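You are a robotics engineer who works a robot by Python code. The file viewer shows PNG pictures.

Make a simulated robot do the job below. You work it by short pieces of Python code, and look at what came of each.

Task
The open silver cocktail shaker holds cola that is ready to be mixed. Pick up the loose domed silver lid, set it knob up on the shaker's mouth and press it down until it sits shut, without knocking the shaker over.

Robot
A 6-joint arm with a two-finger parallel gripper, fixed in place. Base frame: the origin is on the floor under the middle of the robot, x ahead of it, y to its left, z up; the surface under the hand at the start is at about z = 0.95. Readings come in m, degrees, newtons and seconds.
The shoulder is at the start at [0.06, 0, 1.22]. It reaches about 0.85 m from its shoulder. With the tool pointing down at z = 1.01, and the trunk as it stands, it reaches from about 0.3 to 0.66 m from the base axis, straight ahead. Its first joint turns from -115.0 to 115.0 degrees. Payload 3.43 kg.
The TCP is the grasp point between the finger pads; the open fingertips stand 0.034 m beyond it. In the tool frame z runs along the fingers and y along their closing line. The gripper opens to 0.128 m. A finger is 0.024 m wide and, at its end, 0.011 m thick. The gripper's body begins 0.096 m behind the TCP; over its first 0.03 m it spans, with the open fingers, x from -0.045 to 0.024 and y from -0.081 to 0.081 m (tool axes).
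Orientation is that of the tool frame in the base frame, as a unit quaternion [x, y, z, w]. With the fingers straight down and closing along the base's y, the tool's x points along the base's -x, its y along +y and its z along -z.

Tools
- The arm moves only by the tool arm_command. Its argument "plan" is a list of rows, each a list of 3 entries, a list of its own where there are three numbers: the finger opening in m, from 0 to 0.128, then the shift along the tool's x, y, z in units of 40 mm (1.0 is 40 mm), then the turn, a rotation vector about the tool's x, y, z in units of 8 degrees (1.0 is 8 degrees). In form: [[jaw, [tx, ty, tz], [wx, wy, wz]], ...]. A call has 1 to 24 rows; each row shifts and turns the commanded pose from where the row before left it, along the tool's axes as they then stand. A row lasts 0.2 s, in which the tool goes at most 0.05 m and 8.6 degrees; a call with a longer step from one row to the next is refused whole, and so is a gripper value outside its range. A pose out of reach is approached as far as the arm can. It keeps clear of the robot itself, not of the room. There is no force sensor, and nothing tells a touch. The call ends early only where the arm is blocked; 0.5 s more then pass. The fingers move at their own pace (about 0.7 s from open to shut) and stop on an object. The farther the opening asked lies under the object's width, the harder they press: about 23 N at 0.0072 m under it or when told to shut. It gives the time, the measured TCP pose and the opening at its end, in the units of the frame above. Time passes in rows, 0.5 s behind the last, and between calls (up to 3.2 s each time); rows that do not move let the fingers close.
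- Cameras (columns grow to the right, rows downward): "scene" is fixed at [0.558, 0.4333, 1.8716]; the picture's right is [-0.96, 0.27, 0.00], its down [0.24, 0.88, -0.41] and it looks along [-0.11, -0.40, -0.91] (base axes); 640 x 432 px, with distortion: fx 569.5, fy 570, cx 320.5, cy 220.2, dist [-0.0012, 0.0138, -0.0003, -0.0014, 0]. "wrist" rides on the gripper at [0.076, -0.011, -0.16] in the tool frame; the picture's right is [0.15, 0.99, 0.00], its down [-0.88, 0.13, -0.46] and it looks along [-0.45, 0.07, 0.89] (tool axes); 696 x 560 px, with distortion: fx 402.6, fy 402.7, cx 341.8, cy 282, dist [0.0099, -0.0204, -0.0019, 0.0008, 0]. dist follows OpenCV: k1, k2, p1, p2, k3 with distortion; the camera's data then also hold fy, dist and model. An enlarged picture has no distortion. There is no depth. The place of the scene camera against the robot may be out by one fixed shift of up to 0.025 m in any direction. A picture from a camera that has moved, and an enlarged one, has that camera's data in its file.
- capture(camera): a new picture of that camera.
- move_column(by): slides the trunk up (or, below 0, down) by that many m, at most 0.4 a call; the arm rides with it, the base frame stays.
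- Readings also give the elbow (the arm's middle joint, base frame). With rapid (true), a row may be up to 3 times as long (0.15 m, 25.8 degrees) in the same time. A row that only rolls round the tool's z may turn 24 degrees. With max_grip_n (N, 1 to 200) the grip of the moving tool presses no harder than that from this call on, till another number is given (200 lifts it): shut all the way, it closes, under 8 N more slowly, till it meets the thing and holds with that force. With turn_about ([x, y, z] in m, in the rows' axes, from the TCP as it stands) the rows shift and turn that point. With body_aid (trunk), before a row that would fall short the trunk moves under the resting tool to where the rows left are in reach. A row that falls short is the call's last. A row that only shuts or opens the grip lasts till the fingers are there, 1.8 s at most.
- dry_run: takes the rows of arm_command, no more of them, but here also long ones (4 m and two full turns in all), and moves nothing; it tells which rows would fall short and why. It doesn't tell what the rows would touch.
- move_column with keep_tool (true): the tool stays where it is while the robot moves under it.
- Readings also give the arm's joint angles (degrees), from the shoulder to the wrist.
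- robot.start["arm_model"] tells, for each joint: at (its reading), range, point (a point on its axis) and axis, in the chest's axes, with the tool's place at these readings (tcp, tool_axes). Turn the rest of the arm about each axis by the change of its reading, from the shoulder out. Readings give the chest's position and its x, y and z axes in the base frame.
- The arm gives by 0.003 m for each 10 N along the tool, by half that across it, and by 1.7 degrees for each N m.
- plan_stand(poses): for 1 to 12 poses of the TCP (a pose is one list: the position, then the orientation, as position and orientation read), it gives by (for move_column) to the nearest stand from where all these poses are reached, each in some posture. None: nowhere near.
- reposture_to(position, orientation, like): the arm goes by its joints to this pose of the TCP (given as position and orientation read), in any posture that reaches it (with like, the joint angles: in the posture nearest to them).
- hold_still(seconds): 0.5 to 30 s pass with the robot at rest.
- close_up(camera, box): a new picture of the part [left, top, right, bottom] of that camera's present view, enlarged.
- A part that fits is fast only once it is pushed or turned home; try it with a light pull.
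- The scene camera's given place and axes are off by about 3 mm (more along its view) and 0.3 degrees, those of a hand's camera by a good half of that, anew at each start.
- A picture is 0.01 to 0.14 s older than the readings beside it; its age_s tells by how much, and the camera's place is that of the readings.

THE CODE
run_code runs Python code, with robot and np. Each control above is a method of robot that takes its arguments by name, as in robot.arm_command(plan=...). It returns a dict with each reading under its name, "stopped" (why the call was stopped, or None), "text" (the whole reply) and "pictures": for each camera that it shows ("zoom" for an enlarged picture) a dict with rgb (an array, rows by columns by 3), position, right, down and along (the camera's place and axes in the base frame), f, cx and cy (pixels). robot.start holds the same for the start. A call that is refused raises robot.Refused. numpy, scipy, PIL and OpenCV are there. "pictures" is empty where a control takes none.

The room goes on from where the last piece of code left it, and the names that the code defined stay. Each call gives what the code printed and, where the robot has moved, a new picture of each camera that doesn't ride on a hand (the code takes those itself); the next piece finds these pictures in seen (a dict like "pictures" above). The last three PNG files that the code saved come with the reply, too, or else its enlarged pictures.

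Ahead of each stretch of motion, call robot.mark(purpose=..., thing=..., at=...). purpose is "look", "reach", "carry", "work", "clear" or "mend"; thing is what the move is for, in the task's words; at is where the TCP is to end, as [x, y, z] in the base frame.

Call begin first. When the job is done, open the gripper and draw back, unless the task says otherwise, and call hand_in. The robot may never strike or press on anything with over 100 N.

Request:
begin()

```text
The code runs in /workdir/runs/start0.
t: 0.0
position: [0.4324, -0.094, 1.2546]
orientation: [0.001, 1.0, 0.001, 0.0]
grip_width: 0.1281
joint angles: [14.2, 8.7, 0.0, 88.2, 0.0, 83.1, -14.2]
elbow: [0.1379, -0.0197, 1.5064]
trunk travel left (down, up): [-0.9, 0.09]
chest position: [0.0008, -0.0005, 1.22]
chest axes: [[1.0, 0.0, 0.0], [0.0, 1.0, 0.0], [0.0, 0.0, 1.0]]
at 0 s; pictures: scene
```

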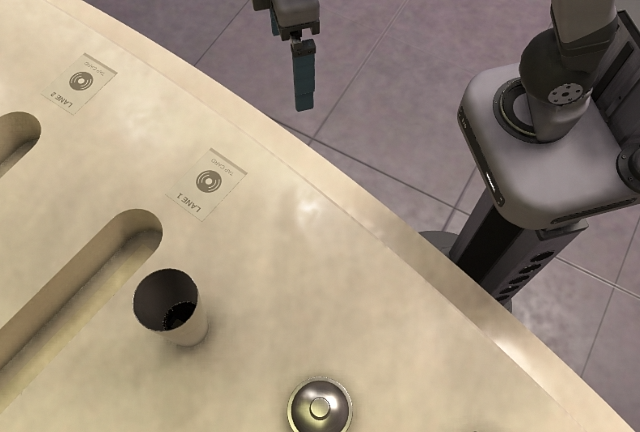

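```python
import numpy as np, cv2, pprint
from PIL import Image
print({k:v for k,v in robot.start.items() if k!='pictures'})
for k,p in robot.start['pictures'].items(): print(k,{a:b for a,b in p.items() if a!='rgb'})
r=robot.capture(camera='wrist'); W0=r['pictures']['wrist']; print({a:b for a,b in W0.items() if a!='rgb'})
Image.fromarray(W0['rgb']).save('w0.png')
r=robot.close_up(camera='scene',box=[110,250,240,360]); Zs=r['pictures']['zoom']; print({a:b for a,b in Zs.items() if a!='rgb'}, Zs['rgb'].shape)
Image.fromarray(Zs['rgb']).save('zs.png')
r=robot.close_up(camera='scene',box=[265,352,375,432]); Zl=r['pictures']['zoom']; print({a:b for a,b in Zl.items() if a!='rgb'}, Zl['rgb'].shape)
Image.fromarray(Zl['rgb']).save('zl.png')
```

```text
{'stopped': None, 'text': 't: 0.0\nposition: [0.4324, -0.094, 1.2546]\norientation: [0.001, 1.0, 0.001, 0.0]\ngrip_width: 0.1281\njoint angles: [14.2, 8.7, 0.0, 88.2, 0.0, 83.1, -14.2]\nelbow: [0.1379, -0.0197, 1.5064]\ntrunk travel left (down, up): [-0.9, 0.09]\nchest position: [0.0008, -0.0005, 1.22]\nchest axes: [[1.0, 0.0, 0.0], [0.0, 1.0, 0.0], [0.0, 0.0, 1.0]]', 't': 0.0, 'position': [0.4324, -0.094, 1.2546], 'orientation': [0.001, 1.0, 0.001, 0.0], 'grip_width': 0.1281, 'joint angles': [14.2, 8.7, 0.0, 88.2, 0.0, 83.1, -14.2], 'elbow': [0.1379, -0.0197, 1.5064], 'trunk travel left (down, up)': [-0.9, 0.09], 'chest position': [0.0008, -0.0005, 1.22], 'chest axes': [[1.0, 0.0, 0.0], [0.0, 1.0, 0.0], [0.0, 0.0, 1.0]], 'arm_model': {'at': [14.23, 8.66, 0.0, 88.25, 0.0, 83.1, -14.23], 'range': [[-112.0, 112.0], [-18.0, 155.0], [0.0, 0.0], [2.0, 147.0], [-164.0, 164.0], [-115.0, 115.0], [-172.0, 172.0]], 'point': [[0.06, 0.0, -0.1], [0.06, 0.0, 0.0], [0.073, -0.0033, 0.0881], [0.1369, -0.0195, 0.2883], [0.2343, -0.0442, 0.3114],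 [0.4325, -0.0945, 0.2866], [0.4325, -0.0945, 0.2166]], 'axis': [[0.0, 0.0, -1.0], [0.2459, 0.9693, 0.0], [0.0, 0.0, 0.0], [0.2459, 0.9693, 0.0], [0.9623, -0.2441, -0.1202], [0.2458, 0.9693, 0.0], [0.0, 0.0, -1.0]], 'slides': [False, False, False, False, False, False, False], 'tcp': [0.4325, -0.0945, 0.0356], 'tool_axes': [[-1.0, 0.0, 0.0], [0.0, 1.0, 0.0], [0.0, 0.0, -1.0]]}}
scene {'position': array([0.558 , 0.4333, 1.8716]), 'right': array([-0.9642,  0.2653,  0.    ]), 'down': array([ 0.2418,  0.8787, -0.4115]), 'along': array([-0.1092, -0.3967, -0.9114]), 'f': 569.5, 'cx': 320.5, 'cy': 220.2, 'fy': 570.0, 'dist': array([-0.0012,  0.0138, -0.0003, -0.0014,  0.    ]), 'model': 'radial', 'age_s': 0.085}
wrist {'position': array([ 0.356 , -0.1046,  1.415 ]), 'right': array([-1.465e-01,  9.892e-01,  9.000e-04]), 'down': array([0.8805, 0.13  , 0.456 ]), 'along': array([ 0.451 ,  0.0675, -0.8899]), 'f': 402.6, 'cx': 341.8, 'cy': 282.0, 'fy': 402.7, 'dist': array([ 0.0099, -0.0204, -0.0019,  0.0008,  0.    ]), 'model': 'radial', 'age_s': 0.029}
{'position': array([ 0.356 , -0.1046,  1.415 ]), 'right': array([-1.465e-01,  9.892e-01,  9.000e-04]), 'down': array([0.8805, 0.13  , 0.456 ]), 'along': array([ 0.451 ,  0.0675, -0.8899]), 'f': 402.6, 'cx': 341.8, 'cy': 282.0, 'fy': 402.7, 'dist': array([ 0.0099, -0.0204, -0.0019,  0.0008,  0.    ]), 'model': 'radial', 'age_s': 0.029}
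{'position': array([0.558 , 0.4333, 1.8716]), 'right': array([-0.9642,  0.2653,  0.    ]), 'down': array([ 0.2418,  0.8787, -0.4115]), 'along': array([-0.1092, -0.3967, -0.9114]), 'f': 2255.5, 'cx': 895.3, 'cy': -118.0, 'age_s': 0.085} (435, 640, 3)
{'position': array([0.558 , 0.4333, 1.8716]), 'right': array([-0.9642,  0.2653,  0.    ]), 'down': array([ 0.2418,  0.8787, -0.4115]), 'along': array([-0.1092, -0.3967, -0.9114]), 'f': 3097.0, 'cx': 322.1, 'cy': -716.0, 'age_s': 0.085} (435, 640, 3)
at 0 s; pictures: w0.png, zs.png, zl.png
```

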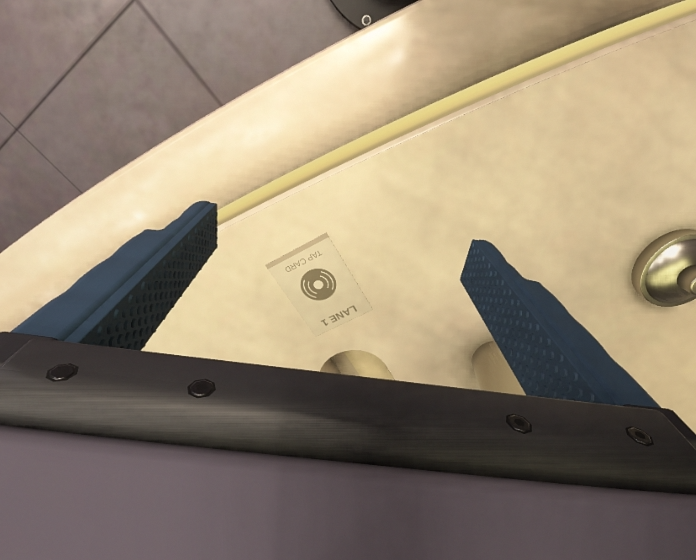

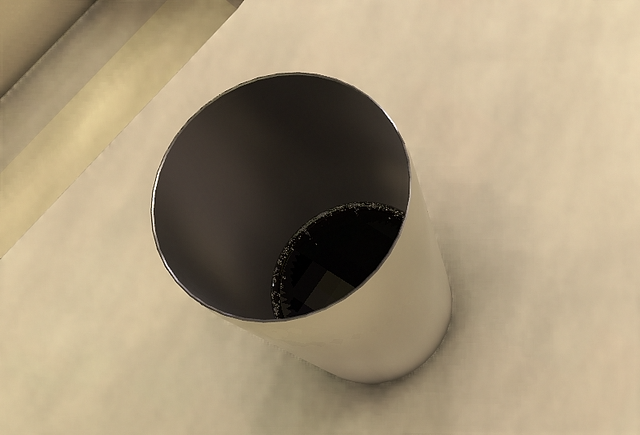

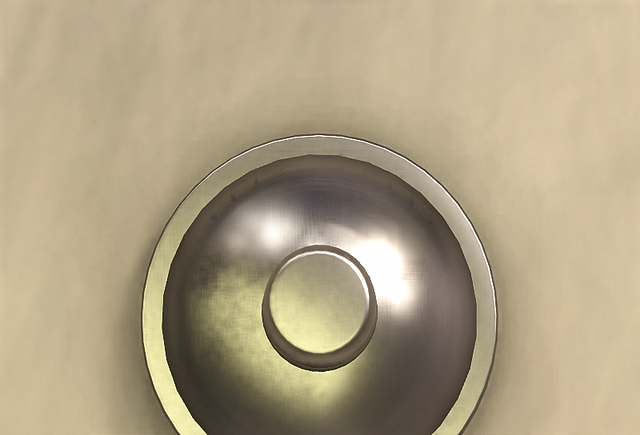

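```python
from scipy.spatial.transform import Rotation as Rot
from scipy.optimize import least_squares
S0=robot.start['pictures']['scene']
def Rm(p): 
    M=np.array([p['right'],p['down'],p['along']],float)
    u,s,vt=np.linalg.svd(M); return u@vt
def K(p): return np.array([[p['f'],0,p['cx']],[0,p.get('fy',p['f']),p['cy']],[0,0,1.]])
def Dd(p): return np.array(p.get('dist',np.zeros(5)),float)
def ray(p,uv):
    uv=np.array(uv,float).reshape(-1,1,2)
    n=cv2.undistortPoints(uv,K(p),Dd(p)).reshape(-1,2)
    d=np.c_[n,np.ones(len(n))]@Rm(p)
    return d/np.linalg.norm(d,axis=1,keepdims=True)
def onz(p,uv,z):
    d=ray(p,uv); o=np.array(p['position'])
    return o+d*((z-o[2])/d[:,2])[:,None]
def proj(p,X):
    X=np.array(X,float).reshape(-1,3); c=(X-np.array(p['position']))@Rm(p).T
    return cv2.projectPoints(c,np.zeros(3),np.zeros(3),K(p),Dd(p))[0].reshape(-1,2)
for z in (0.93,0.95,0.97):
    print(z,'logo',onz(S0,[208.5,181],z),onz(W0,[318,284],z))
    print('  lid',onz(Zl,[319,316],z+0.01), 'shaker base',onz(Zs,[365,300],z))
print(onz(Zl,[[142,316],[497,316]],0.96))
for z in (1.05,1.08,1.1,1.12,1.15):print(z,onz(Zs,[[152,210],[410,180],[281,197]],z))
r=robot.close_up(camera='wrist',box=[596,210,696,320]); Zw=r['pictures']['zoom']; Image.fromarray(Zw['rgb']).save('a.png');print({a:b for a,b in Zw.items() if a!='rgb'})
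r=robot.close_up(camera='wrist',box=[250,220,400,350]); Zw2=r['pictures']['zoom']; Image.fromarray(Zw2['rgb']).save('b.png');print({a:b for a,b in Zw2.items() if a!='rgb'})
r=robot.close_up(camera='scene',box=[140,135,280,230]); Zs2=r['pictures']['zoom']; Image.fromarray(Zs2['rgb']).save('c.png');print({a:b for a,b in Zs2.items() if a!='rgb'})
```

```text
0.93 logo [[ 0.6258593  -0.10967281  0.93      ]] [[ 0.60950486 -0.09929539  0.93      ]]
  lid [[0.53343543 0.34073442 0.94      ]] shaker base [[0.71274051 0.15085581 0.93      ]]
0.95 logo [[ 0.62441794 -0.09813983  0.95      ]] [[ 0.59905105 -0.09951414  0.95      ]]
  lid [[0.5339628  0.34272165 0.96      ]] shaker base [[0.70945375 0.15685505 0.95      ]]
0.97 logo [[ 0.62297658 -0.08660685  0.97      ]] [[ 0.58859724 -0.09973289  0.97      ]]
  lid [[0.53449016 0.34470889 0.98      ]] shaker base [[0.706167   0.16285429 0.97      ]]
[[0.5818704  0.32953888 0.96      ]
 [0.48578445 0.35597893 0.96      ]]
1.05 [[0.76416218 0.13182966 1.05      ]
 [0.66877221 0.14599487 1.05      ]
 [0.71672409 0.13966387 1.05      ]]
1.08 [[0.75663435 0.14283758 1.08      ]
 [0.66472746 0.15648556 1.08      ]
 [0.71092842 0.15038574 1.08      ]]
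1.1 [[0.7516158  0.1501762  1.1       ]
 [0.66203096 0.16347936 1.1       ]
 [0.70706464 0.15753365 1.1       ]]
1.12 [[0.74659724 0.15751481 1.12      ]
 [0.65933447 0.17047315 1.12      ]
 [0.70320086 0.16468156 1.12      ]]
1.15 [[0.73906941 0.16852274 1.15      ]
 [0.65528972 0.18096385 1.15      ]
 [0.69740519 0.17540342 1.15      ]]
{'position': array([ 0.356 , -0.1046,  1.415 ]), 'right': array([-1.465e-01,  9.892e-01,  9.000e-04]), 'down': array([0.8805, 0.13  , 0.456 ]), 'along': array([ 0.451 ,  0.0675, -0.8899]), 'f': 2050.6, 'cx': -1170.0, 'cy': 364.5, 'age_s': 0.029}
{'position': array([ 0.356 , -0.1046,  1.415 ]), 'right': array([-1.465e-01,  9.892e-01,  9.000e-04]), 'down': array([0.8805, 0.13  , 0.456 ]), 'along': array([ 0.451 ,  0.0675, -0.8899]), 'f': 1740.5, 'cx': 420.5, 'cy': 267.6, 'age_s': 0.029}
{'position': array([0.558 , 0.4333, 1.8716]), 'right': array([-0.9642,  0.2653,  0.    ]), 'down': array([ 0.2418,  0.8787, -0.4115]), 'along': array([-0.1092, -0.3967, -0.9114]), 'f': 2606.7, 'cx': 825.1, 'cy': 389.9, 'age_s': 0.085}
at 0 s; pictures: a.png, b.png, c.png
```

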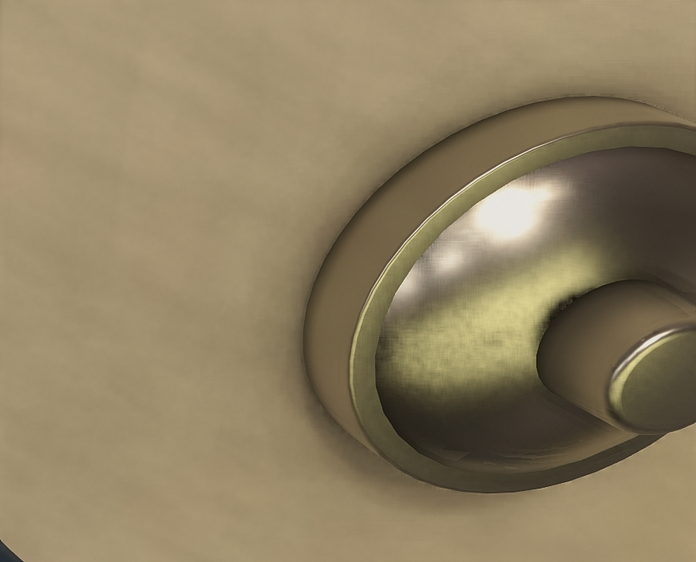

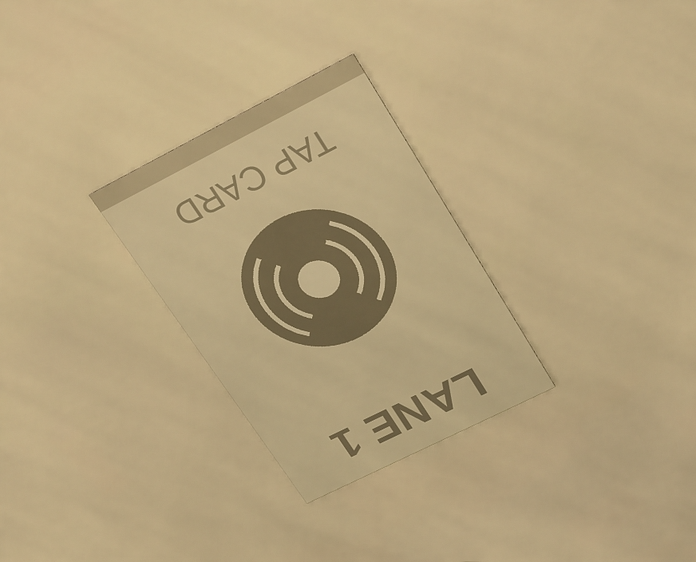

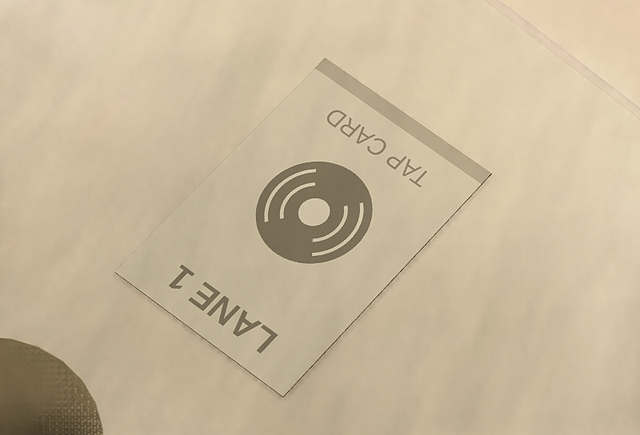

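```python
r=robot.close_up(camera='scene',box=[230,0,380,120]); Zf=r['pictures']['zoom']; Image.fromarray(Zf['rgb']).save('a.png')
for s in (1,-1):
  for yy in (0.064,0.075):
    print(proj(Zf,[[0.4324+dx,-0.094+s*yy,1.2546-0.034] for dx in (-0.012,0.012)]).round(1).tolist())
cw=[[353,54],[555,384],[307,503],[89,194],[319,279]]; cs=[[491,174],[283,397],[115,273],[325,58],[314,212]]
for z in (0.93,0.95,0.97):
    a=onz(Zw2,cw,z); b=onz(Zs2,cs,z); print(z,(a-b).round(4).tolist(), np.linalg.norm(a[0]-a[2]),np.linalg.norm(b[0]-b[2]),np.linalg.norm(a[1]-a[3]),np.linalg.norm(b[1]-b[3]))
def circ(c,r,n=720):
    t=np.linspace(0,2*np.pi,n,endpoint=False); return np.c_[c[0]+r*np.cos(t),c[1]+r*np.sin(t),np.full(n,c[2])]
def fitc(p,uv,z):
    P=onz(p,uv,z)[:,:2]
    f=lambda x: np.linalg.norm(P-x[:2],axis=1)-x[2]
    s=least_squares(f,[*P.mean(0),0.04]); return s.x.round(4), np.abs(s.fun).max().round(4)
lw_top=[[350,375],[361,318],[400,250],[450,197],[520,154],[600,128],[660,123],[365,440],[420,480],[490,492],[560,484],[620,460]]
lw_bot=[[304,335],[318,270],[360,207],[420,157],[500,115],[590,97],[320,398]]
ls_top=[[143,316],[497,316],[319,135],[193,190],[445,189],[178,433],[460,433]]
for z in (0.95,0.96,0.97,0.98):
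    print(z,fitc(Zw,lw_top,z),fitc(Zw,lw_bot,z),fitc(Zl,ls_top,z))
```

```text
[[401.1, 348.0], [340.6, 361.7]]
[[408.9, 370.9], [348.1, 384.7]]
[[316.3, 99.3], [259.2, 111.4]]
[[309.5, 79.3], [252.7, 91.3]]
0.93 [[-0.0172, 0.0093, 0.0], [-0.0156, 0.0121, 0.0], [-0.013, 0.0103, 0.0], [-0.0158, 0.008, -0.0], [-0.0151, 0.0102, 0.0]] 0.1607139012083549 0.15649774213418527 0.16024083285260765 0.15627350264432102
0.95 [[-0.0247, -0.0025, 0.0], [-0.0251, -0.0013, 0.0], [-0.0238, -0.0016, -0.0], [-0.0245, -0.0022, 0.0], [-0.0242, -0.0015, 0.0]] 0.15408652383893826 0.15317366095036658 0.1536329634566239 0.15295418440633626
0.97 [[-0.0322, -0.0142, 0.0], [-0.0347, -0.0147, 0.0], [-0.0346, -0.0135, 0.0], [-0.0331, -0.0125, -0.0], [-0.0332, -0.0133, -0.0]] 0.14745914646952163 0.14984957976654792 0.14702509406064002 0.1496348661683515
0.95 (array([0.5143, 0.3613, 0.0517]), np.float64(0.0007)) (array([0.5081, 0.3429, 0.0491]), np.float64(0.0005)) (array([0.5335, 0.3418, 0.0503]), np.float64(0.0001))
0.96 (array([0.5109, 0.3513, 0.0506]), np.float64(0.0007)) (array([0.5048, 0.3333, 0.048 ]), np.float64(0.0005)) (array([0.5338, 0.3428, 0.0497]), np.float64(0.0001))
0.97 (array([0.5075, 0.3412, 0.0495]), np.float64(0.0006)) (array([0.5015, 0.3236, 0.047 ]), np.float64(0.0005)) (array([0.5341, 0.3438, 0.0492]), np.float64(0.0001))
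0.98 (array([0.5041, 0.3312, 0.0484]), np.float64(0.0006)) (array([0.4983, 0.314 , 0.0459]), np.float64(0.0005)) (array([0.5343, 0.3448, 0.0486]), np.float64(0.0001))
at 0 s; pictures: a.png
```

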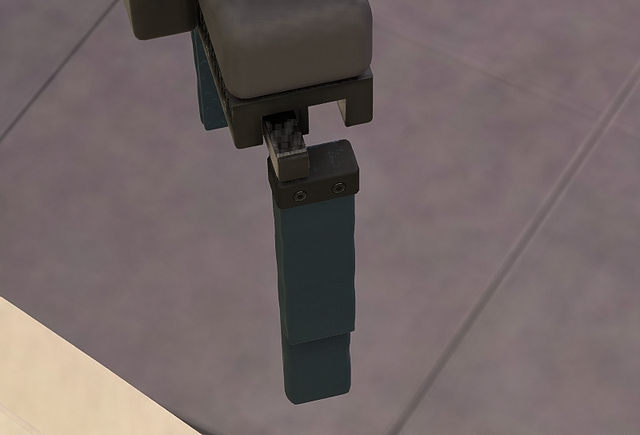

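```python
def shifted(p,s):
    q=dict(p); q['position']=np.array(p['position'])+np.array(s); return q
SH=np.array([-0.024,-0.002,0.0])
def zoom(cam,box,name=None,up=1):
    r=robot.close_up(camera=cam,box=[int(b) for b in box]); Z=r['pictures']['zoom']
    if name:
        im=Image.fromarray(Z['rgb'])
        if up!=1: im=im.resize((im.width*up,im.height*up),Image.LANCZOS)
        im.save(name)
    return Z
Zs3=zoom('scene',[115,262,235,352],'a.png',2); print({a:b for a,b in Zs3.items() if a!='rgb'})
Zw3=zoom('wrist',[440,315,556,410],'b.png'); print({a:b for a,b in Zw3.items() if a!='rgb'})
rim=[[152,210],[165,155],[200,110],[250,80],[300,72],[350,85],[390,120],[410,180],[400,230],[370,275],[320,311],[270,321],[220,314],[175,278]]
base=[[451,300],[447,325],[430,355],[400,376],[370,383],[340,377]]
for z in (1.08,1.1,1.12,1.14): print(z,fitc(shifted(Zs,SH),rim,z))
print(fitc(shifted(Zs,SH),base,0.95),fitc(shifted(Zs,SH),base,0.954))
kt=[[269,302],[370,302],[320,251],[320,354]]; kb=[[262,312],[377,312],[320,371]]
for z in (0.99,1.0,1.01,1.02,1.03): print(z,fitc(shifted(Zl,SH),kt,z),fitc(Zw,[[609,395],[625,357],[660,331],[690,323],[620,425],[650,434],[680,429]],z),fitc(Zw,[[537,358],[548,325],[580,296],[625,280],[548,388]],z))
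```

```text
{'position': array([0.558 , 0.4333, 1.8716]), 'right': array([-0.9642,  0.2653,  0.    ]), 'down': array([ 0.2418,  0.8787, -0.4115]), 'along': array([-0.1092, -0.3967, -0.9114]), 'f': 2757.0, 'cx': 1023.4, 'cy': -202.3, 'age_s': 0.085}
{'position': array([ 0.356 , -0.1046,  1.415 ]), 'right': array([-1.465e-01,  9.892e-01,  9.000e-04]), 'down': array([0.8805, 0.13  , 0.456 ]), 'along': array([ 0.451 ,  0.0675, -0.8899]), 'f': 2376.4, 'cx': -573.3, 'cy': -195.0, 'age_s': 0.029}
1.08 (array([0.6867, 0.1473, 0.0465]), np.float64(0.0005))
1.1 (array([0.6829, 0.1544, 0.0453]), np.float64(0.0005))
1.12 (array([0.679 , 0.1616, 0.0441]), np.float64(0.0005))
1.14 (array([0.6752, 0.1688, 0.043 ]), np.float64(0.0005))
(array([0.6817, 0.1592, 0.031 ]), np.float64(0.0001)) (array([0.6811, 0.1604, 0.0309]), np.float64(0.0001))
0.99 (array([0.5097, 0.3403, 0.0136]), np.float64(0.0002)) (array([0.5119, 0.3553, 0.0149]), np.float64(0.0003)) (array([0.5048, 0.3338, 0.0153]), np.float64(0.0002))
1.0 (array([0.5099, 0.3413, 0.0134]), np.float64(0.0002)) (array([0.5082, 0.3445, 0.0146]), np.float64(0.0003)) (array([0.5013, 0.3235, 0.015 ]), np.float64(0.0002))
1.01 (array([0.5102, 0.3423, 0.0133]), np.float64(0.0002)) (array([0.5045, 0.3337, 0.0142]), np.float64(0.0003)) (array([0.4978, 0.3132, 0.0146]), np.float64(0.0002))
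1.02 (array([0.5105, 0.3434, 0.0131]), np.float64(0.0002)) (array([0.5009, 0.3228, 0.0139]), np.float64(0.0003)) (array([0.4943, 0.3029, 0.0142]), np.float64(0.0002))
1.03 (array([0.5108, 0.3444, 0.0129]), np.float64(0.0002)) (array([0.4972, 0.312 , 0.0135]), np.float64(0.0003)) (array([0.4908, 0.2925, 0.0139]), np.float64(0.0002))
at 0 s; pictures: a.png, b.png
```

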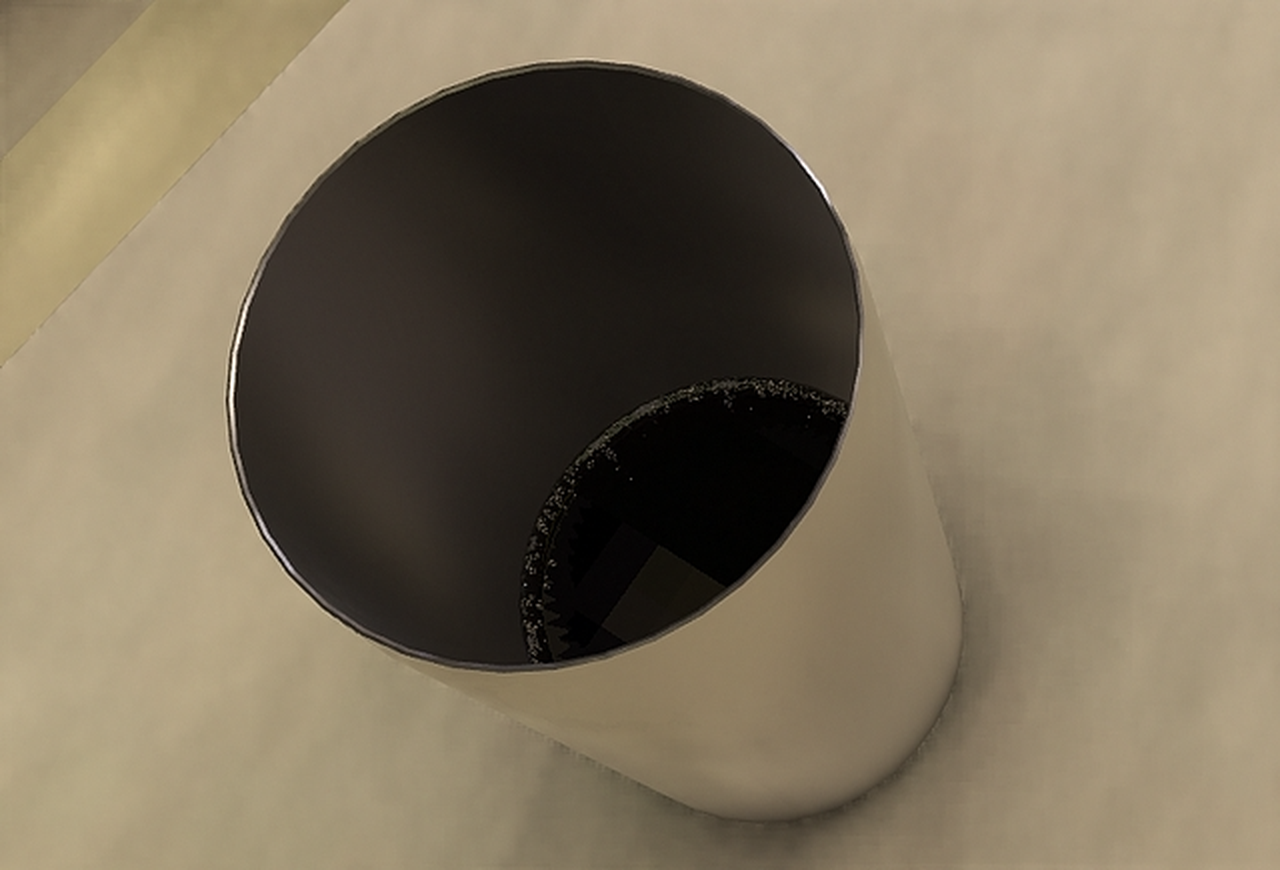

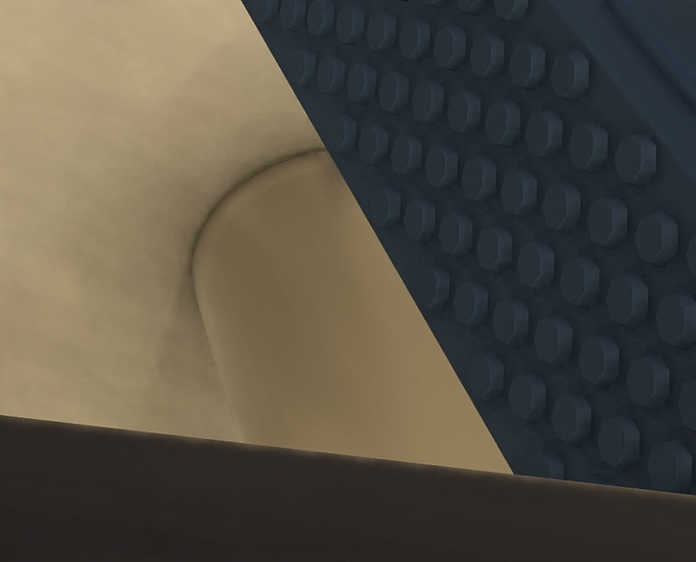

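```python
def RT(yaw,t):
    yaw,t=np.radians([yaw,t]); z=np.array([np.sin(t)*np.cos(yaw),np.sin(t)*np.sin(yaw),-np.cos(t)]); y=np.array([-np.sin(yaw),np.cos(yaw),0])
    return Rot.from_matrix(np.c_[np.cross(y,z),y,z])
def rows(p0,R0,poses):
    out=[]
    for p,R,j in poses:
        d=R0.inv().apply(np.array(p)-p0)/0.04; w=np.degrees((R0.inv()*R).as_rotvec())/8
        out.append([float(j),[float(x) for x in d],[float(x) for x in w]]); p0,R0=np.array(p),R
    return out
cur_p=np.array(robot.start['position']); cur_R=Rot.from_quat(robot.start['orientation'])
LID=np.array([0.508,0.342]); SHK=np.array([0.680,0.160])
def tcp_for(c,ztip,R):
    z=R.apply([0,0,1]); P=np.array([c[0],c[1],ztip+0.006])   # finger centre line crosses the knob axis 6 mm above the tip
    tip=P+z*(0.006/-z[2]); return tip-0.034*z
for T in (15,18,20,22,25):
    Rl=RT(37,T); Rs=RT(14.5,T)
    g=tcp_for(LID,0.987,Rl); h=tcp_for(SHK,0.987+0.165+0.03,Rs); e=tcp_for(SHK,0.987+0.165-0.035,Rs)
    pl=rows(cur_p,cur_R,[(g-0.07*Rl.apply([0,0,1]),Rl,.06),(g,Rl,.06),(np.r_[g[:2],h[2]],Rl,0),(h,Rs,0),(e,Rs,0)])
    print(T,g.round(3),h.round(3),robot.dry_run(plan=pl)['text'])
```

```text
15 [0.502 0.338 1.02 ] [0.673 0.158 1.215] would fall short: row 4 (row 4: the arm is stretched; short by 0.024 m and 2.0 degrees; another posture of the arm reaches the last pose; with body_aid the robot looks for a place from which the rows are in reach)
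18 [0.501 0.337 1.019] [0.672 0.158 1.214] every row is in reach
20 [0.5   0.336 1.019] [0.671 0.158 1.214] every row is in reach
22 [0.5   0.336 1.019] [0.67  0.157 1.214] every row is in reach
25 [0.499 0.335 1.018] [0.669 0.157 1.213] every row is in reach
at 0 s; pictures: scene
```

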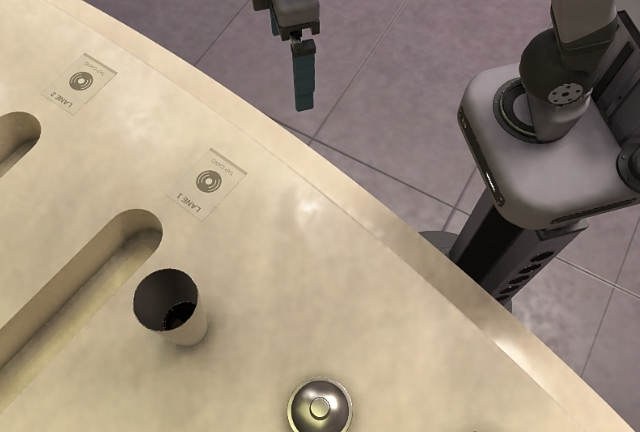

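```python
Z=zoom('scene',[400,332,560,432],'a.png'); print(onz(shifted(S0,SH),[[475,431]],0.95))
```

```text
[[0.2899274  0.43182011 0.95      ]]
at 0 s; pictures: a.png
```

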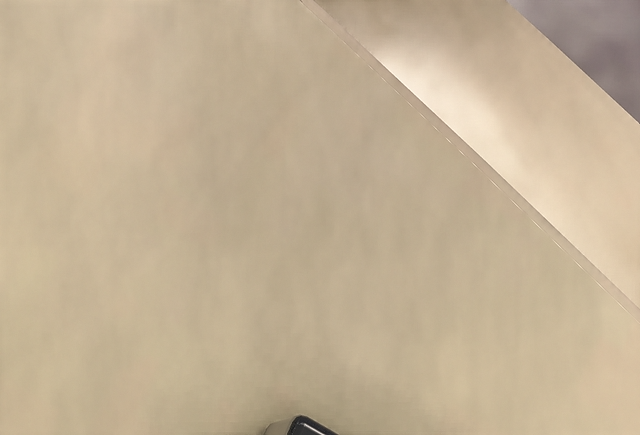

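```python
T=22; Rl=RT(37,T); Rs=RT(14.5,T)
def ease(n): 
    u=np.arange(1,n+1)/n; return 0.5-0.5*np.cos(np.pi*u)
def bez(P,u):
    P=[np.array(p,float) for p in P]
    while len(P)>1: P=[(1-u)*a+u*b for a,b in zip(P[:-1],P[1:])]
    return P[0]
def path(ctrl,R0,R1,j0,j1,n,rfrac=1.0):
    us=np.linspace(0,1,400); pts=np.array([bez(ctrl,u) for u in us]); s=np.r_[0,np.cumsum(np.linalg.norm(np.diff(pts,axis=0),axis=1))]; s/=s[-1]
    rv=(R0.inv()*R1).as_rotvec(); out=[]
    for e in ease(n):
        p=bez(ctrl,np.interp(e,s,us)); a=min(1,e/rfrac)
        out.append((p,R0*Rot.from_rotvec(rv*a),j0+(j1-j0)*a))
    return out
def go(poses,**kw):
    global cur_p,cur_R,last
    pl=rows(cur_p,cur_R,poses)
    last=robot.arm_command(plan=pl,**kw); cur_p,cur_R=np.array(poses[-1][0]),poses[-1][1]
    print(last['text']); 
    print('meas-cmd mm',((np.array(last['position'])-cur_p)*1000).round(1),'deg',np.degrees((Rot.from_quat(last['orientation'])*cur_R.inv()).as_rotvec()).round(2))
    return last
g=tcp_for(LID,0.987,Rl); zl=Rl.apply([0,0,1]); pre=g-0.06*zl
robot.mark(purpose='reach',thing='domed silver lid',at=g.tolist())
ps=path([cur_p,pre-0.13*zl,pre],cur_R,Rl,0.128,0.064,18,0.9)
print(max(np.linalg.norm(r[1]) for r in rows(cur_p,cur_R,ps))*0.04)
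go(ps)
W1=robot.capture(camera='wrist')['pictures']['wrist']; Image.fromarray(W1['rgb']).save('a.png')
c=proj(W1,[[*LID,0.975]])[0]; print(c)
Z1=zoom('wrist',[c[0]-105,c[1]-90,c[0]+105,c[1]+90],'b.png',2)
```

```text
0.04130368019067628
t: 4.3
position: [0.4805, 0.3217, 1.0755]
orientation: [-0.315, 0.93, 0.061, 0.18]
grip_width: 0.0642
joint angles: [-37.4, 28.8, 0.0, 98.4, -0.1, 30.9, 0.1]
elbow: [0.1963, 0.1057, 1.4626]
joints allow a turn about the tool's z of: [170.0, -170.0]
trunk travel left (down, up): [-0.9, 0.09]
chest position: [0.0008, -0.0004, 1.22]
chest axes: [[1.0, 0.0, 0.0], [0.0, 1.0, -0.0001], [0.0, 0.0001, 1.0]]
meas-cmd mm [-1.3 -0.6  1.3] deg [-0.05  0.07  0.42]
[339.71496839 194.12448102]
at 4 s; pictures: scene, a.png, b.png
```

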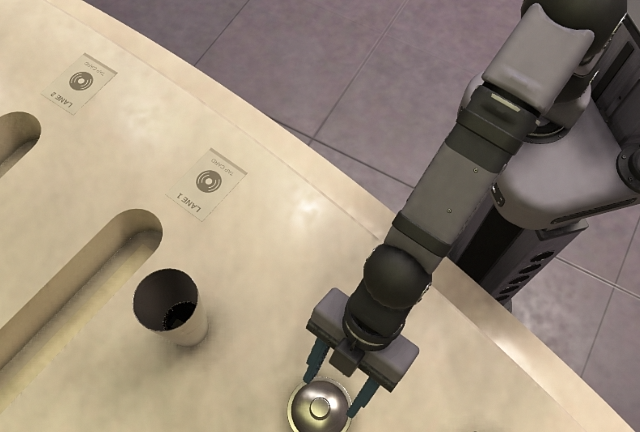

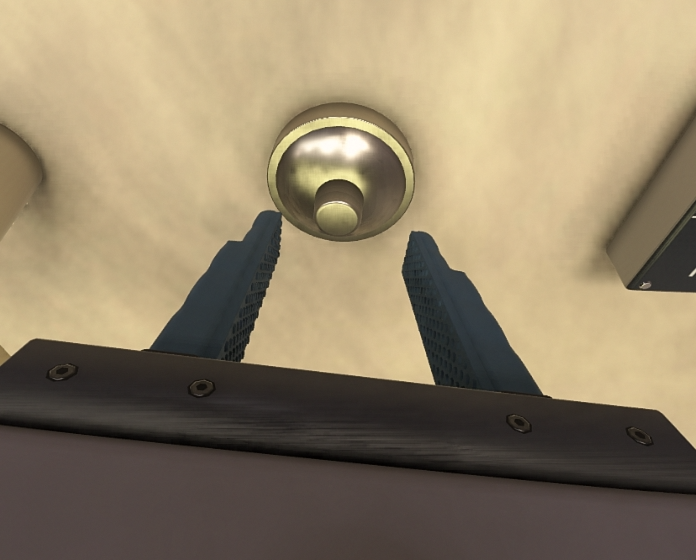

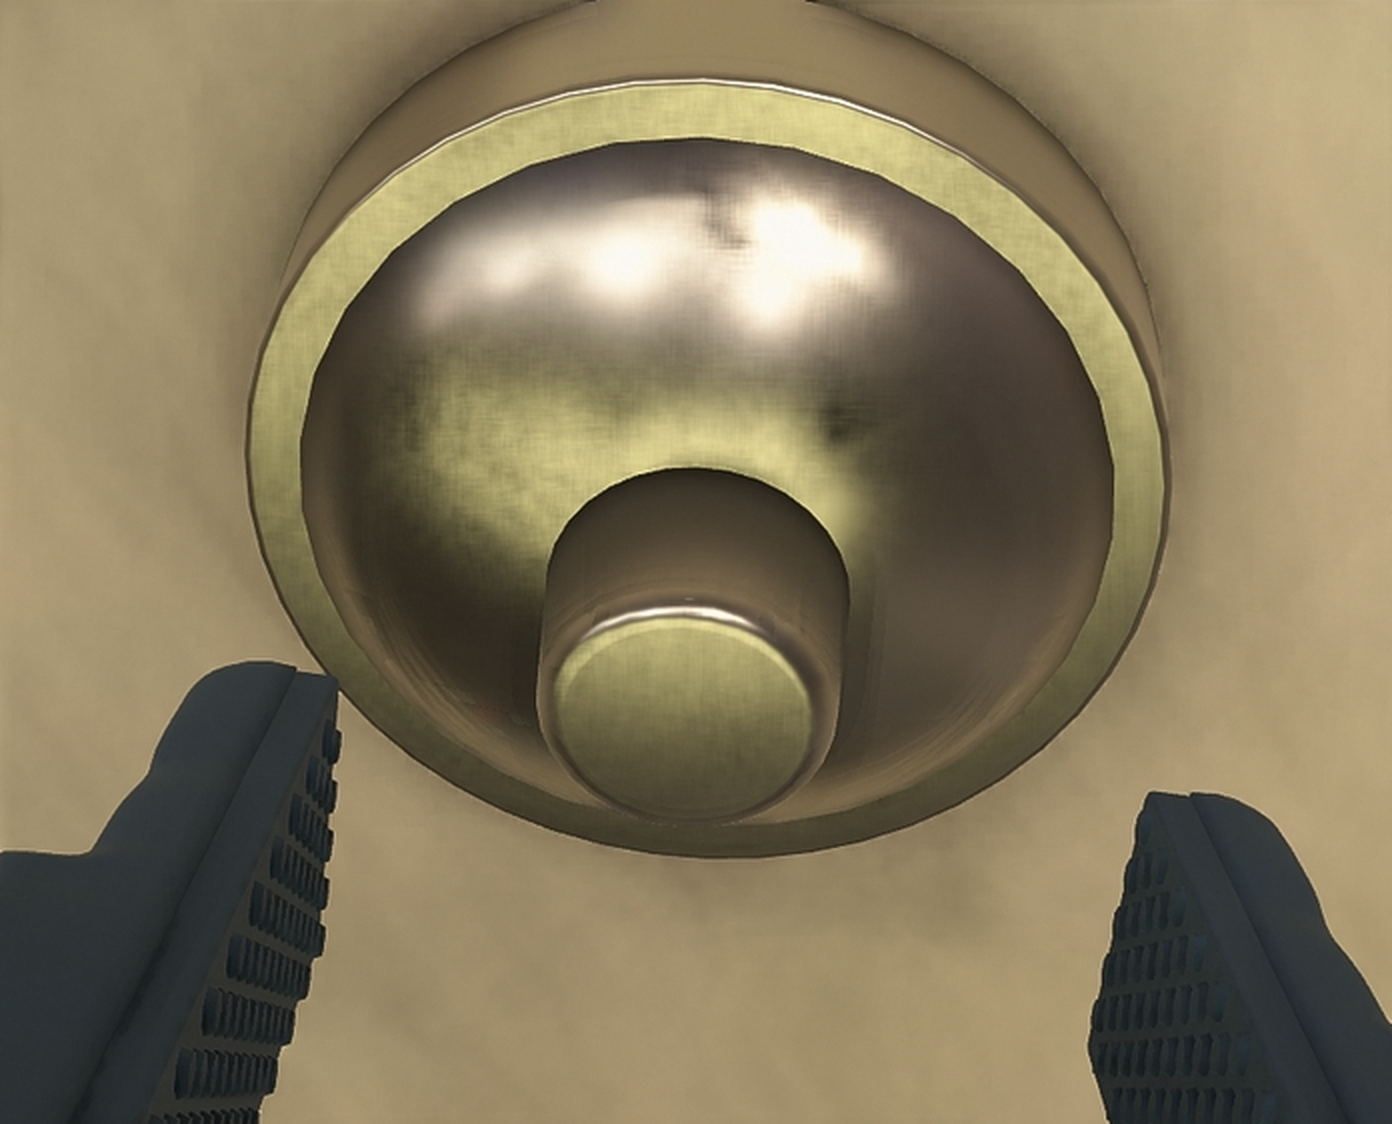

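```python
def h2(a): return (np.array(a,float)+0.5)/2-0.5
top1=h2([[246,450],[258,355],[300,265],[400,165],[500,112],[600,84],[700,78],[800,88],[900,120],[1000,178],[1100,275],[1155,385],[1171,490],[1160,575],[1115,670],[1040,752],[940,812],[830,848],[720,858],[620,847],[520,818],[420,765],[290,622],[256,535]])
in1=h2([[300,460],[313,378],[345,312],[400,246],[470,196],[540,163],[620,144],[700,138],[790,148],[870,174],[950,213],[1020,270],[1070,337],[1102,402],[1114,480],[1108,560]])
bot1=h2([[305,218],[350,147],[420,80],[500,30],[580,3],[830,5],[920,37],[1010,95],[1090,175],[1135,250]])
kb1=h2([[548,570],[565,522],[600,492],[650,471],[695,467],[745,474],[790,497],[828,535],[848,585]])
kt1=h2([[553,705],[570,660],[620,623],[685,613],[750,628],[795,665],[815,720],[800,765],[750,805],[685,818],[620,803],[570,762]])
for z in (0.95,0.955,0.965,0.97,0.975): print(z,'top',fitc(Z1,top1,z),'in',fitc(Z1,in1,z),'bot',fitc(Z1,bot1,z))
for z in (0.98,0.985,0.99,1.0,1.005): print(z,'kb',fitc(Z1,kb1,z),'kt',fitc(Z1,kt1,z))
kt0=[[612,395],[627,360],[660,334],[690,326]]; kb0=[[537,358],[548,325],[580,296],[625,280],[548,388]]
def res(x):
    cx,cy,zt,rt,zb,zk,rk,zkt,rkt,sx,sy=x; o=[]
    def a(p,uv,z,r,w=1): o.extend(w*(np.linalg.norm(onz(p,uv,z)[:,:2]-[cx,cy],axis=1)-r))
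    a(Z1,top1,zt,rt); a(Z1,bot1,zb,rt); a(Z1,kb1,zk,rk); a(Z1,kt1,zkt,rkt)
    a(Zw,lw_top,zt,rt,.5); a(Zw,lw_bot,zb,rt,.5); a(Zw,kb0,zk,rk,.5); a(Zw,kt0,zkt,rkt,.5)
    a(shifted(Zl,[sx,sy,0]),ls_top,zt,rt,.5)
    return np.array(o)
s=least_squares(res,[.508,.342,.969,.049,.95,.982,.015,1.002,.0135,-.024,0]); print(s.x.round(4),np.abs(s.fun).max(),s.fun.std())
# finger tips as a check of the hand camera
p=np.array(last['position']); R=Rot.from_quat(last['orientation'])
print((proj(Z1,[p+R.apply([0.012,s_*0.0321,0.034]) for s_ in (-1,1)])*2).round())
```

```text
0.95 top (array([0.5178, 0.3503, 0.0535]), np.float64(0.0003)) in (array([0.5179, 0.3506, 0.0473]), np.float64(0.0002)) bot (array([0.508 , 0.3422, 0.0499]), np.float64(0.0002))
0.955 top (array([0.515 , 0.348 , 0.0524]), np.float64(0.0003)) in (array([0.5151, 0.3482, 0.0463]), np.float64(0.0002)) bot (array([0.5055, 0.34  , 0.0489]), np.float64(0.0002))
0.965 top (array([0.5095, 0.3433, 0.0502]), np.float64(0.0003)) in (array([0.5096, 0.3435, 0.0444]), np.float64(0.0002)) bot (array([0.5004, 0.3357, 0.0468]), np.float64(0.0002))
0.97 top (array([0.5068, 0.3409, 0.0491]), np.float64(0.0003)) in (array([0.5069, 0.3412, 0.0434]), np.float64(0.0002)) bot (array([0.4978, 0.3335, 0.0458]), np.float64(0.0002))
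0.975 top (array([0.504 , 0.3386, 0.048 ]), np.float64(0.0002)) in (array([0.5041, 0.3388, 0.0425]), np.float64(0.0002)) bot (array([0.4953, 0.3313, 0.0448]), np.float64(0.0002))
0.98 kb (array([0.5085, 0.3422, 0.0159]), np.float64(0.0002)) kt (array([0.5215, 0.3531, 0.0145]), np.float64(0.0002))
0.985 kb (array([0.5056, 0.3398, 0.0155]), np.float64(0.0002)) kt (array([0.5183, 0.3504, 0.0142]), np.float64(0.0002))
0.99 kb (array([0.5027, 0.3373, 0.0151]), np.float64(0.0002)) kt (array([0.5151, 0.3476, 0.0138]), np.float64(0.0002))
1.0 kb (array([0.4968, 0.3323, 0.0144]), np.float64(0.0002)) kt (array([0.5086, 0.3422, 0.0131]), np.float64(0.0002))
1.005 kb (array([0.4939, 0.3298, 0.014 ]), np.float64(0.0001)) kt (array([0.5054, 0.3394, 0.0128]), np.float64(0.0002))
[ 0.5069  0.3409  0.97    0.0492  0.9523  0.983   0.0158  1.0025  0.013
 -0.0272 -0.0029] 0.000605721698228201 0.0001937826065451279
[[ 311.  667.]
 [1109.  779.]]
at 4 s; pictures: none, as the robot has not moved
```

```python
CAMFIX=np.array([0.0,-0.0026,0.0])
LID=np.array([0.5069,0.3409])+Rl.apply(CAMFIX)[:2]
g=tcp_for(LID,0.9872,Rl)+np.array([0.0008,0.0004,0])
robot.mark(purpose='reach',thing='domed silver lid',at=g.tolist())
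ps=path([cur_p,g],cur_R,Rl,0.064,0.05,6)+[(g,Rl,0.05),(g,Rl,0.0)]
go(ps)
W2=robot.capture(camera='wrist')['pictures']['wrist']; Image.fromarray(W2['rgb']).save('a.png')
c=proj(W2,[[*LID,0.972]])[0]; print(c)
Z2=zoom('wrist',[c[0]-130,c[1]-120,c[0]+130,c[1]+100],'b.png',2); G2=dict(last)
```

```text
t: 6.7
position: [0.501, 0.3326, 1.0184]
orientation: [-0.311, 0.932, 0.06, 0.177]
grip_width: 0.0292
joint angles: [-36.9, 38.4, 0.0, 94.1, 0.3, 25.8, -0.3]
elbow: [0.2285, 0.1284, 1.4333]
joints allow a turn about the tool's z of: [170.0, -170.0]
trunk travel left (down, up): [-0.9, 0.09]
chest position: [0.0008, -0.0005, 1.22]
chest axes: [[1.0, 0.0, 0.0], [0.0, 1.0, 0.0], [0.0, 0.0, 1.0]]
meas-cmd mm [-0.  -0.4 -0.3] deg [-0.2   0.43 -0.07]
[343.80002863 219.59526441]
at 7 s; pictures: scene, a.png, b.png
```

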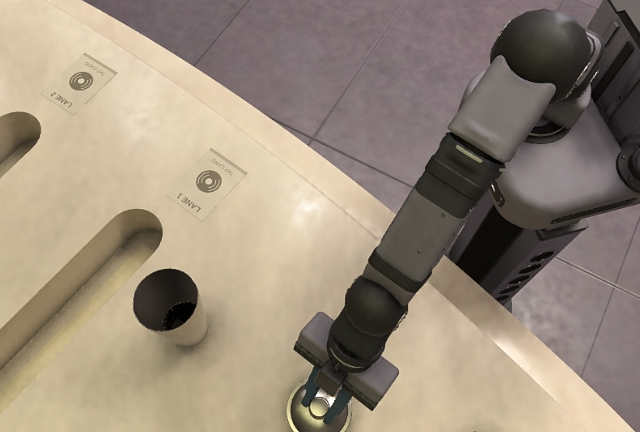

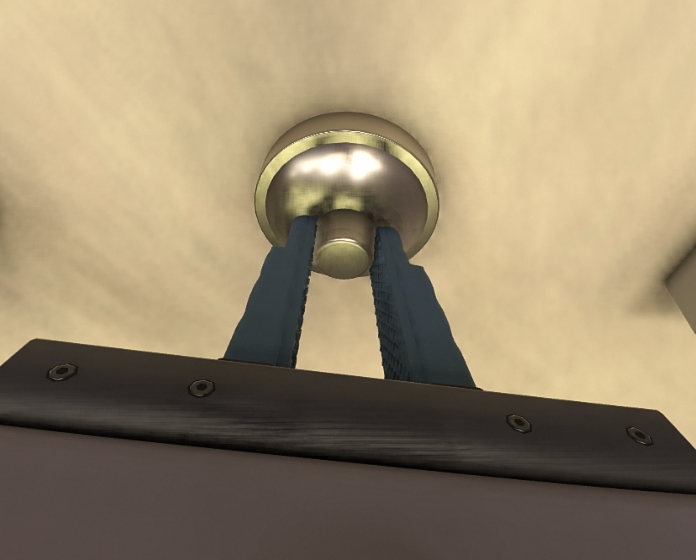

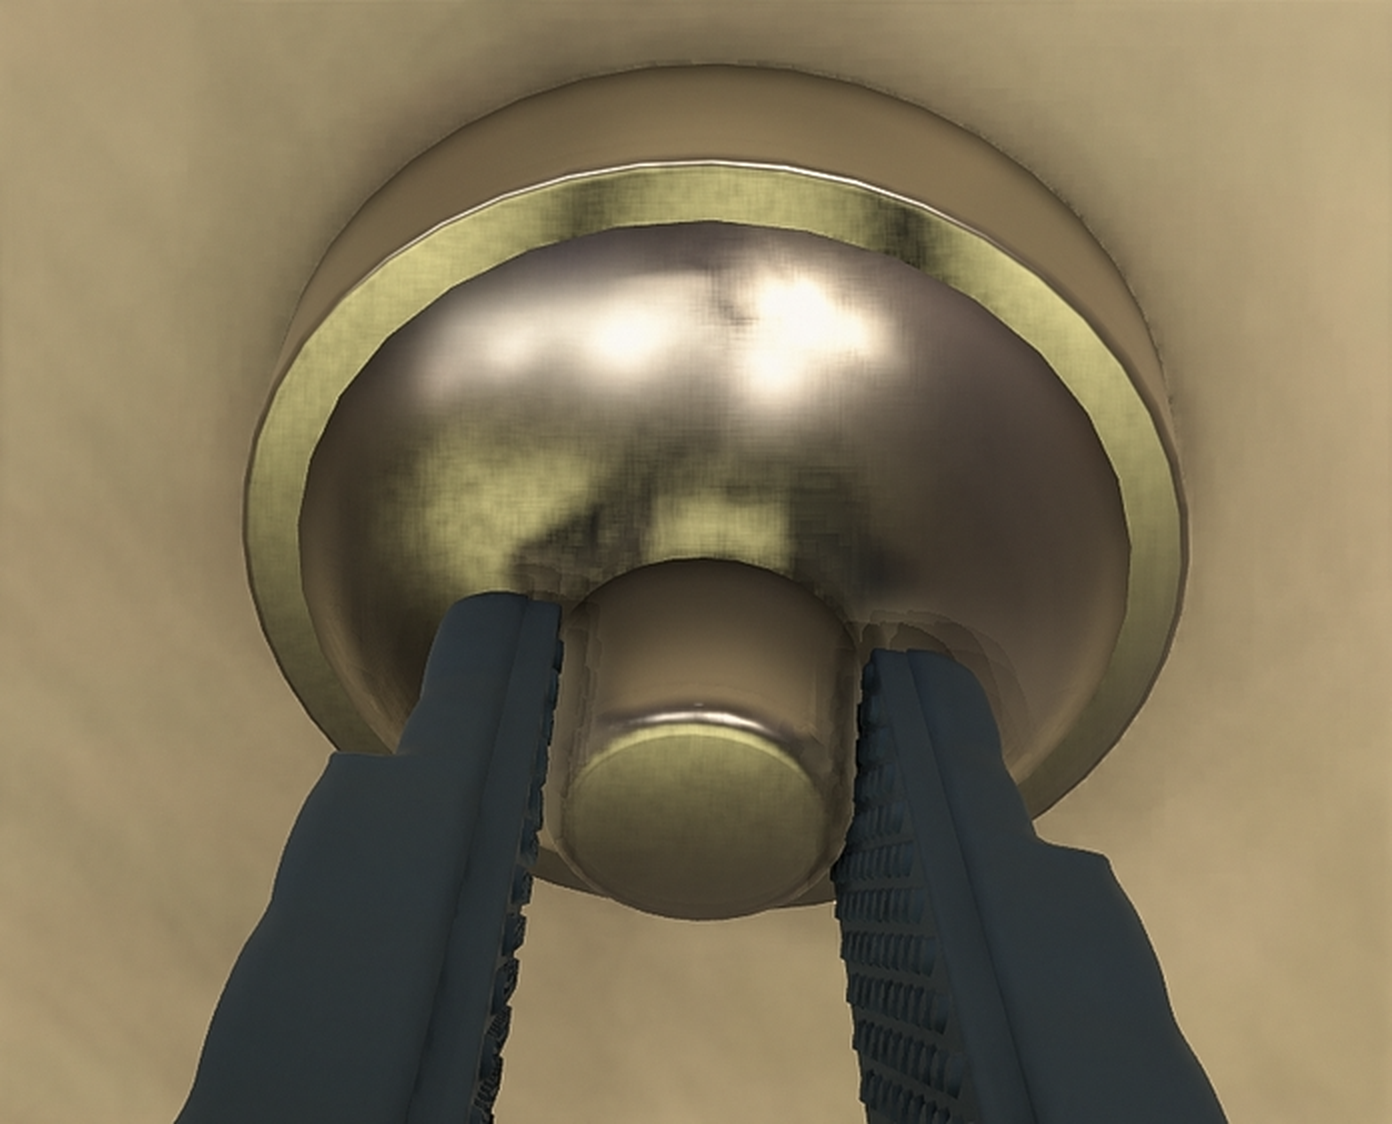

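```python
top2=h2([[243,520],[255,440],[285,368],[335,305],[400,247],[470,205],[560,173],[640,160],[710,158],[800,166],[880,187],[960,222],[1030,268],[1100,335],[1150,405],[1180,480],[1190,560],[1176,645],[1140,715],[1090,775],[258,615],[290,690]])
in2=h2([[298,530],[309,462],[340,398],[383,341],[438,298],[505,262],[570,237],[640,224],[715,221],[790,229],[865,250],[930,279],[990,317],[1045,366],[1088,422],[1118,488],[1131,548],[1123,630]])
print('top',fitc(Z2,top2,0.970),'in',fitc(Z2,in2,0.9705))
robot.mark(purpose='carry',thing='domed silver lid',at=tcp_for(SHK,0.987+0.165-0.015,Rs).tolist())
Rm_=RT(23,T); m=tcp_for([0.603,0.247],0.987+0.165+0.035,Rm_)
ps=path([cur_p,cur_p+[0,0,0.16],m+[-0.05,0.05,0],m],cur_R,Rm_,0,0,14)
print(max(np.linalg.norm(r[1]) for r in rows(cur_p,cur_R,ps))*0.04)
go(ps); G3=dict(last)
W3=robot.capture(camera='wrist')['pictures']['wrist']; Image.fromarray(W3['rgb']).save('a.png')
c=proj(W2,[[*LID,0.972]])[0]
Z3l=zoom('wrist',[c[0]-130,c[1]-120,c[0]+130,c[1]+100],'b.png',2)
c=proj(W3,[[*SHK,1.115]])[0]; print(c)
Z3s=zoom('wrist',[c[0]-100,c[1]-85,c[0]+100,c[1]+85],'c.png',2)
```

```text
top (array([0.5074, 0.3392, 0.0492]), np.float64(0.0005)) in (array([0.5075, 0.339 , 0.0434]), np.float64(0.0003))
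0.030055995884089234
t: 9.9
position: [0.5929, 0.2442, 1.2169]
orientation: [-0.197, 0.962, 0.037, 0.185]
grip_width: 0.0292
joint angles: [-25.0, 32.1, 0.0, 64.8, -0.9, 61.3, 2.2]
elbow: [0.2312, 0.0774, 1.452]
joints allow a turn about the tool's z of: [170.0, -170.0]
trunk travel left (down, up): [-0.9, 0.09]
chest position: [0.001, -0.0005, 1.22]
chest axes: [[1.0, 0.0, -0.0002], [0.0, 1.0, 0.0], [0.0002, 0.0, 1.0]]
meas-cmd mm [-0.6  1.2 -1.6] deg [-0.19  0.19  0.13]
[176.96613512 187.6673791 ]
at 10 s; pictures: scene, a.png, b.png, c.png
```

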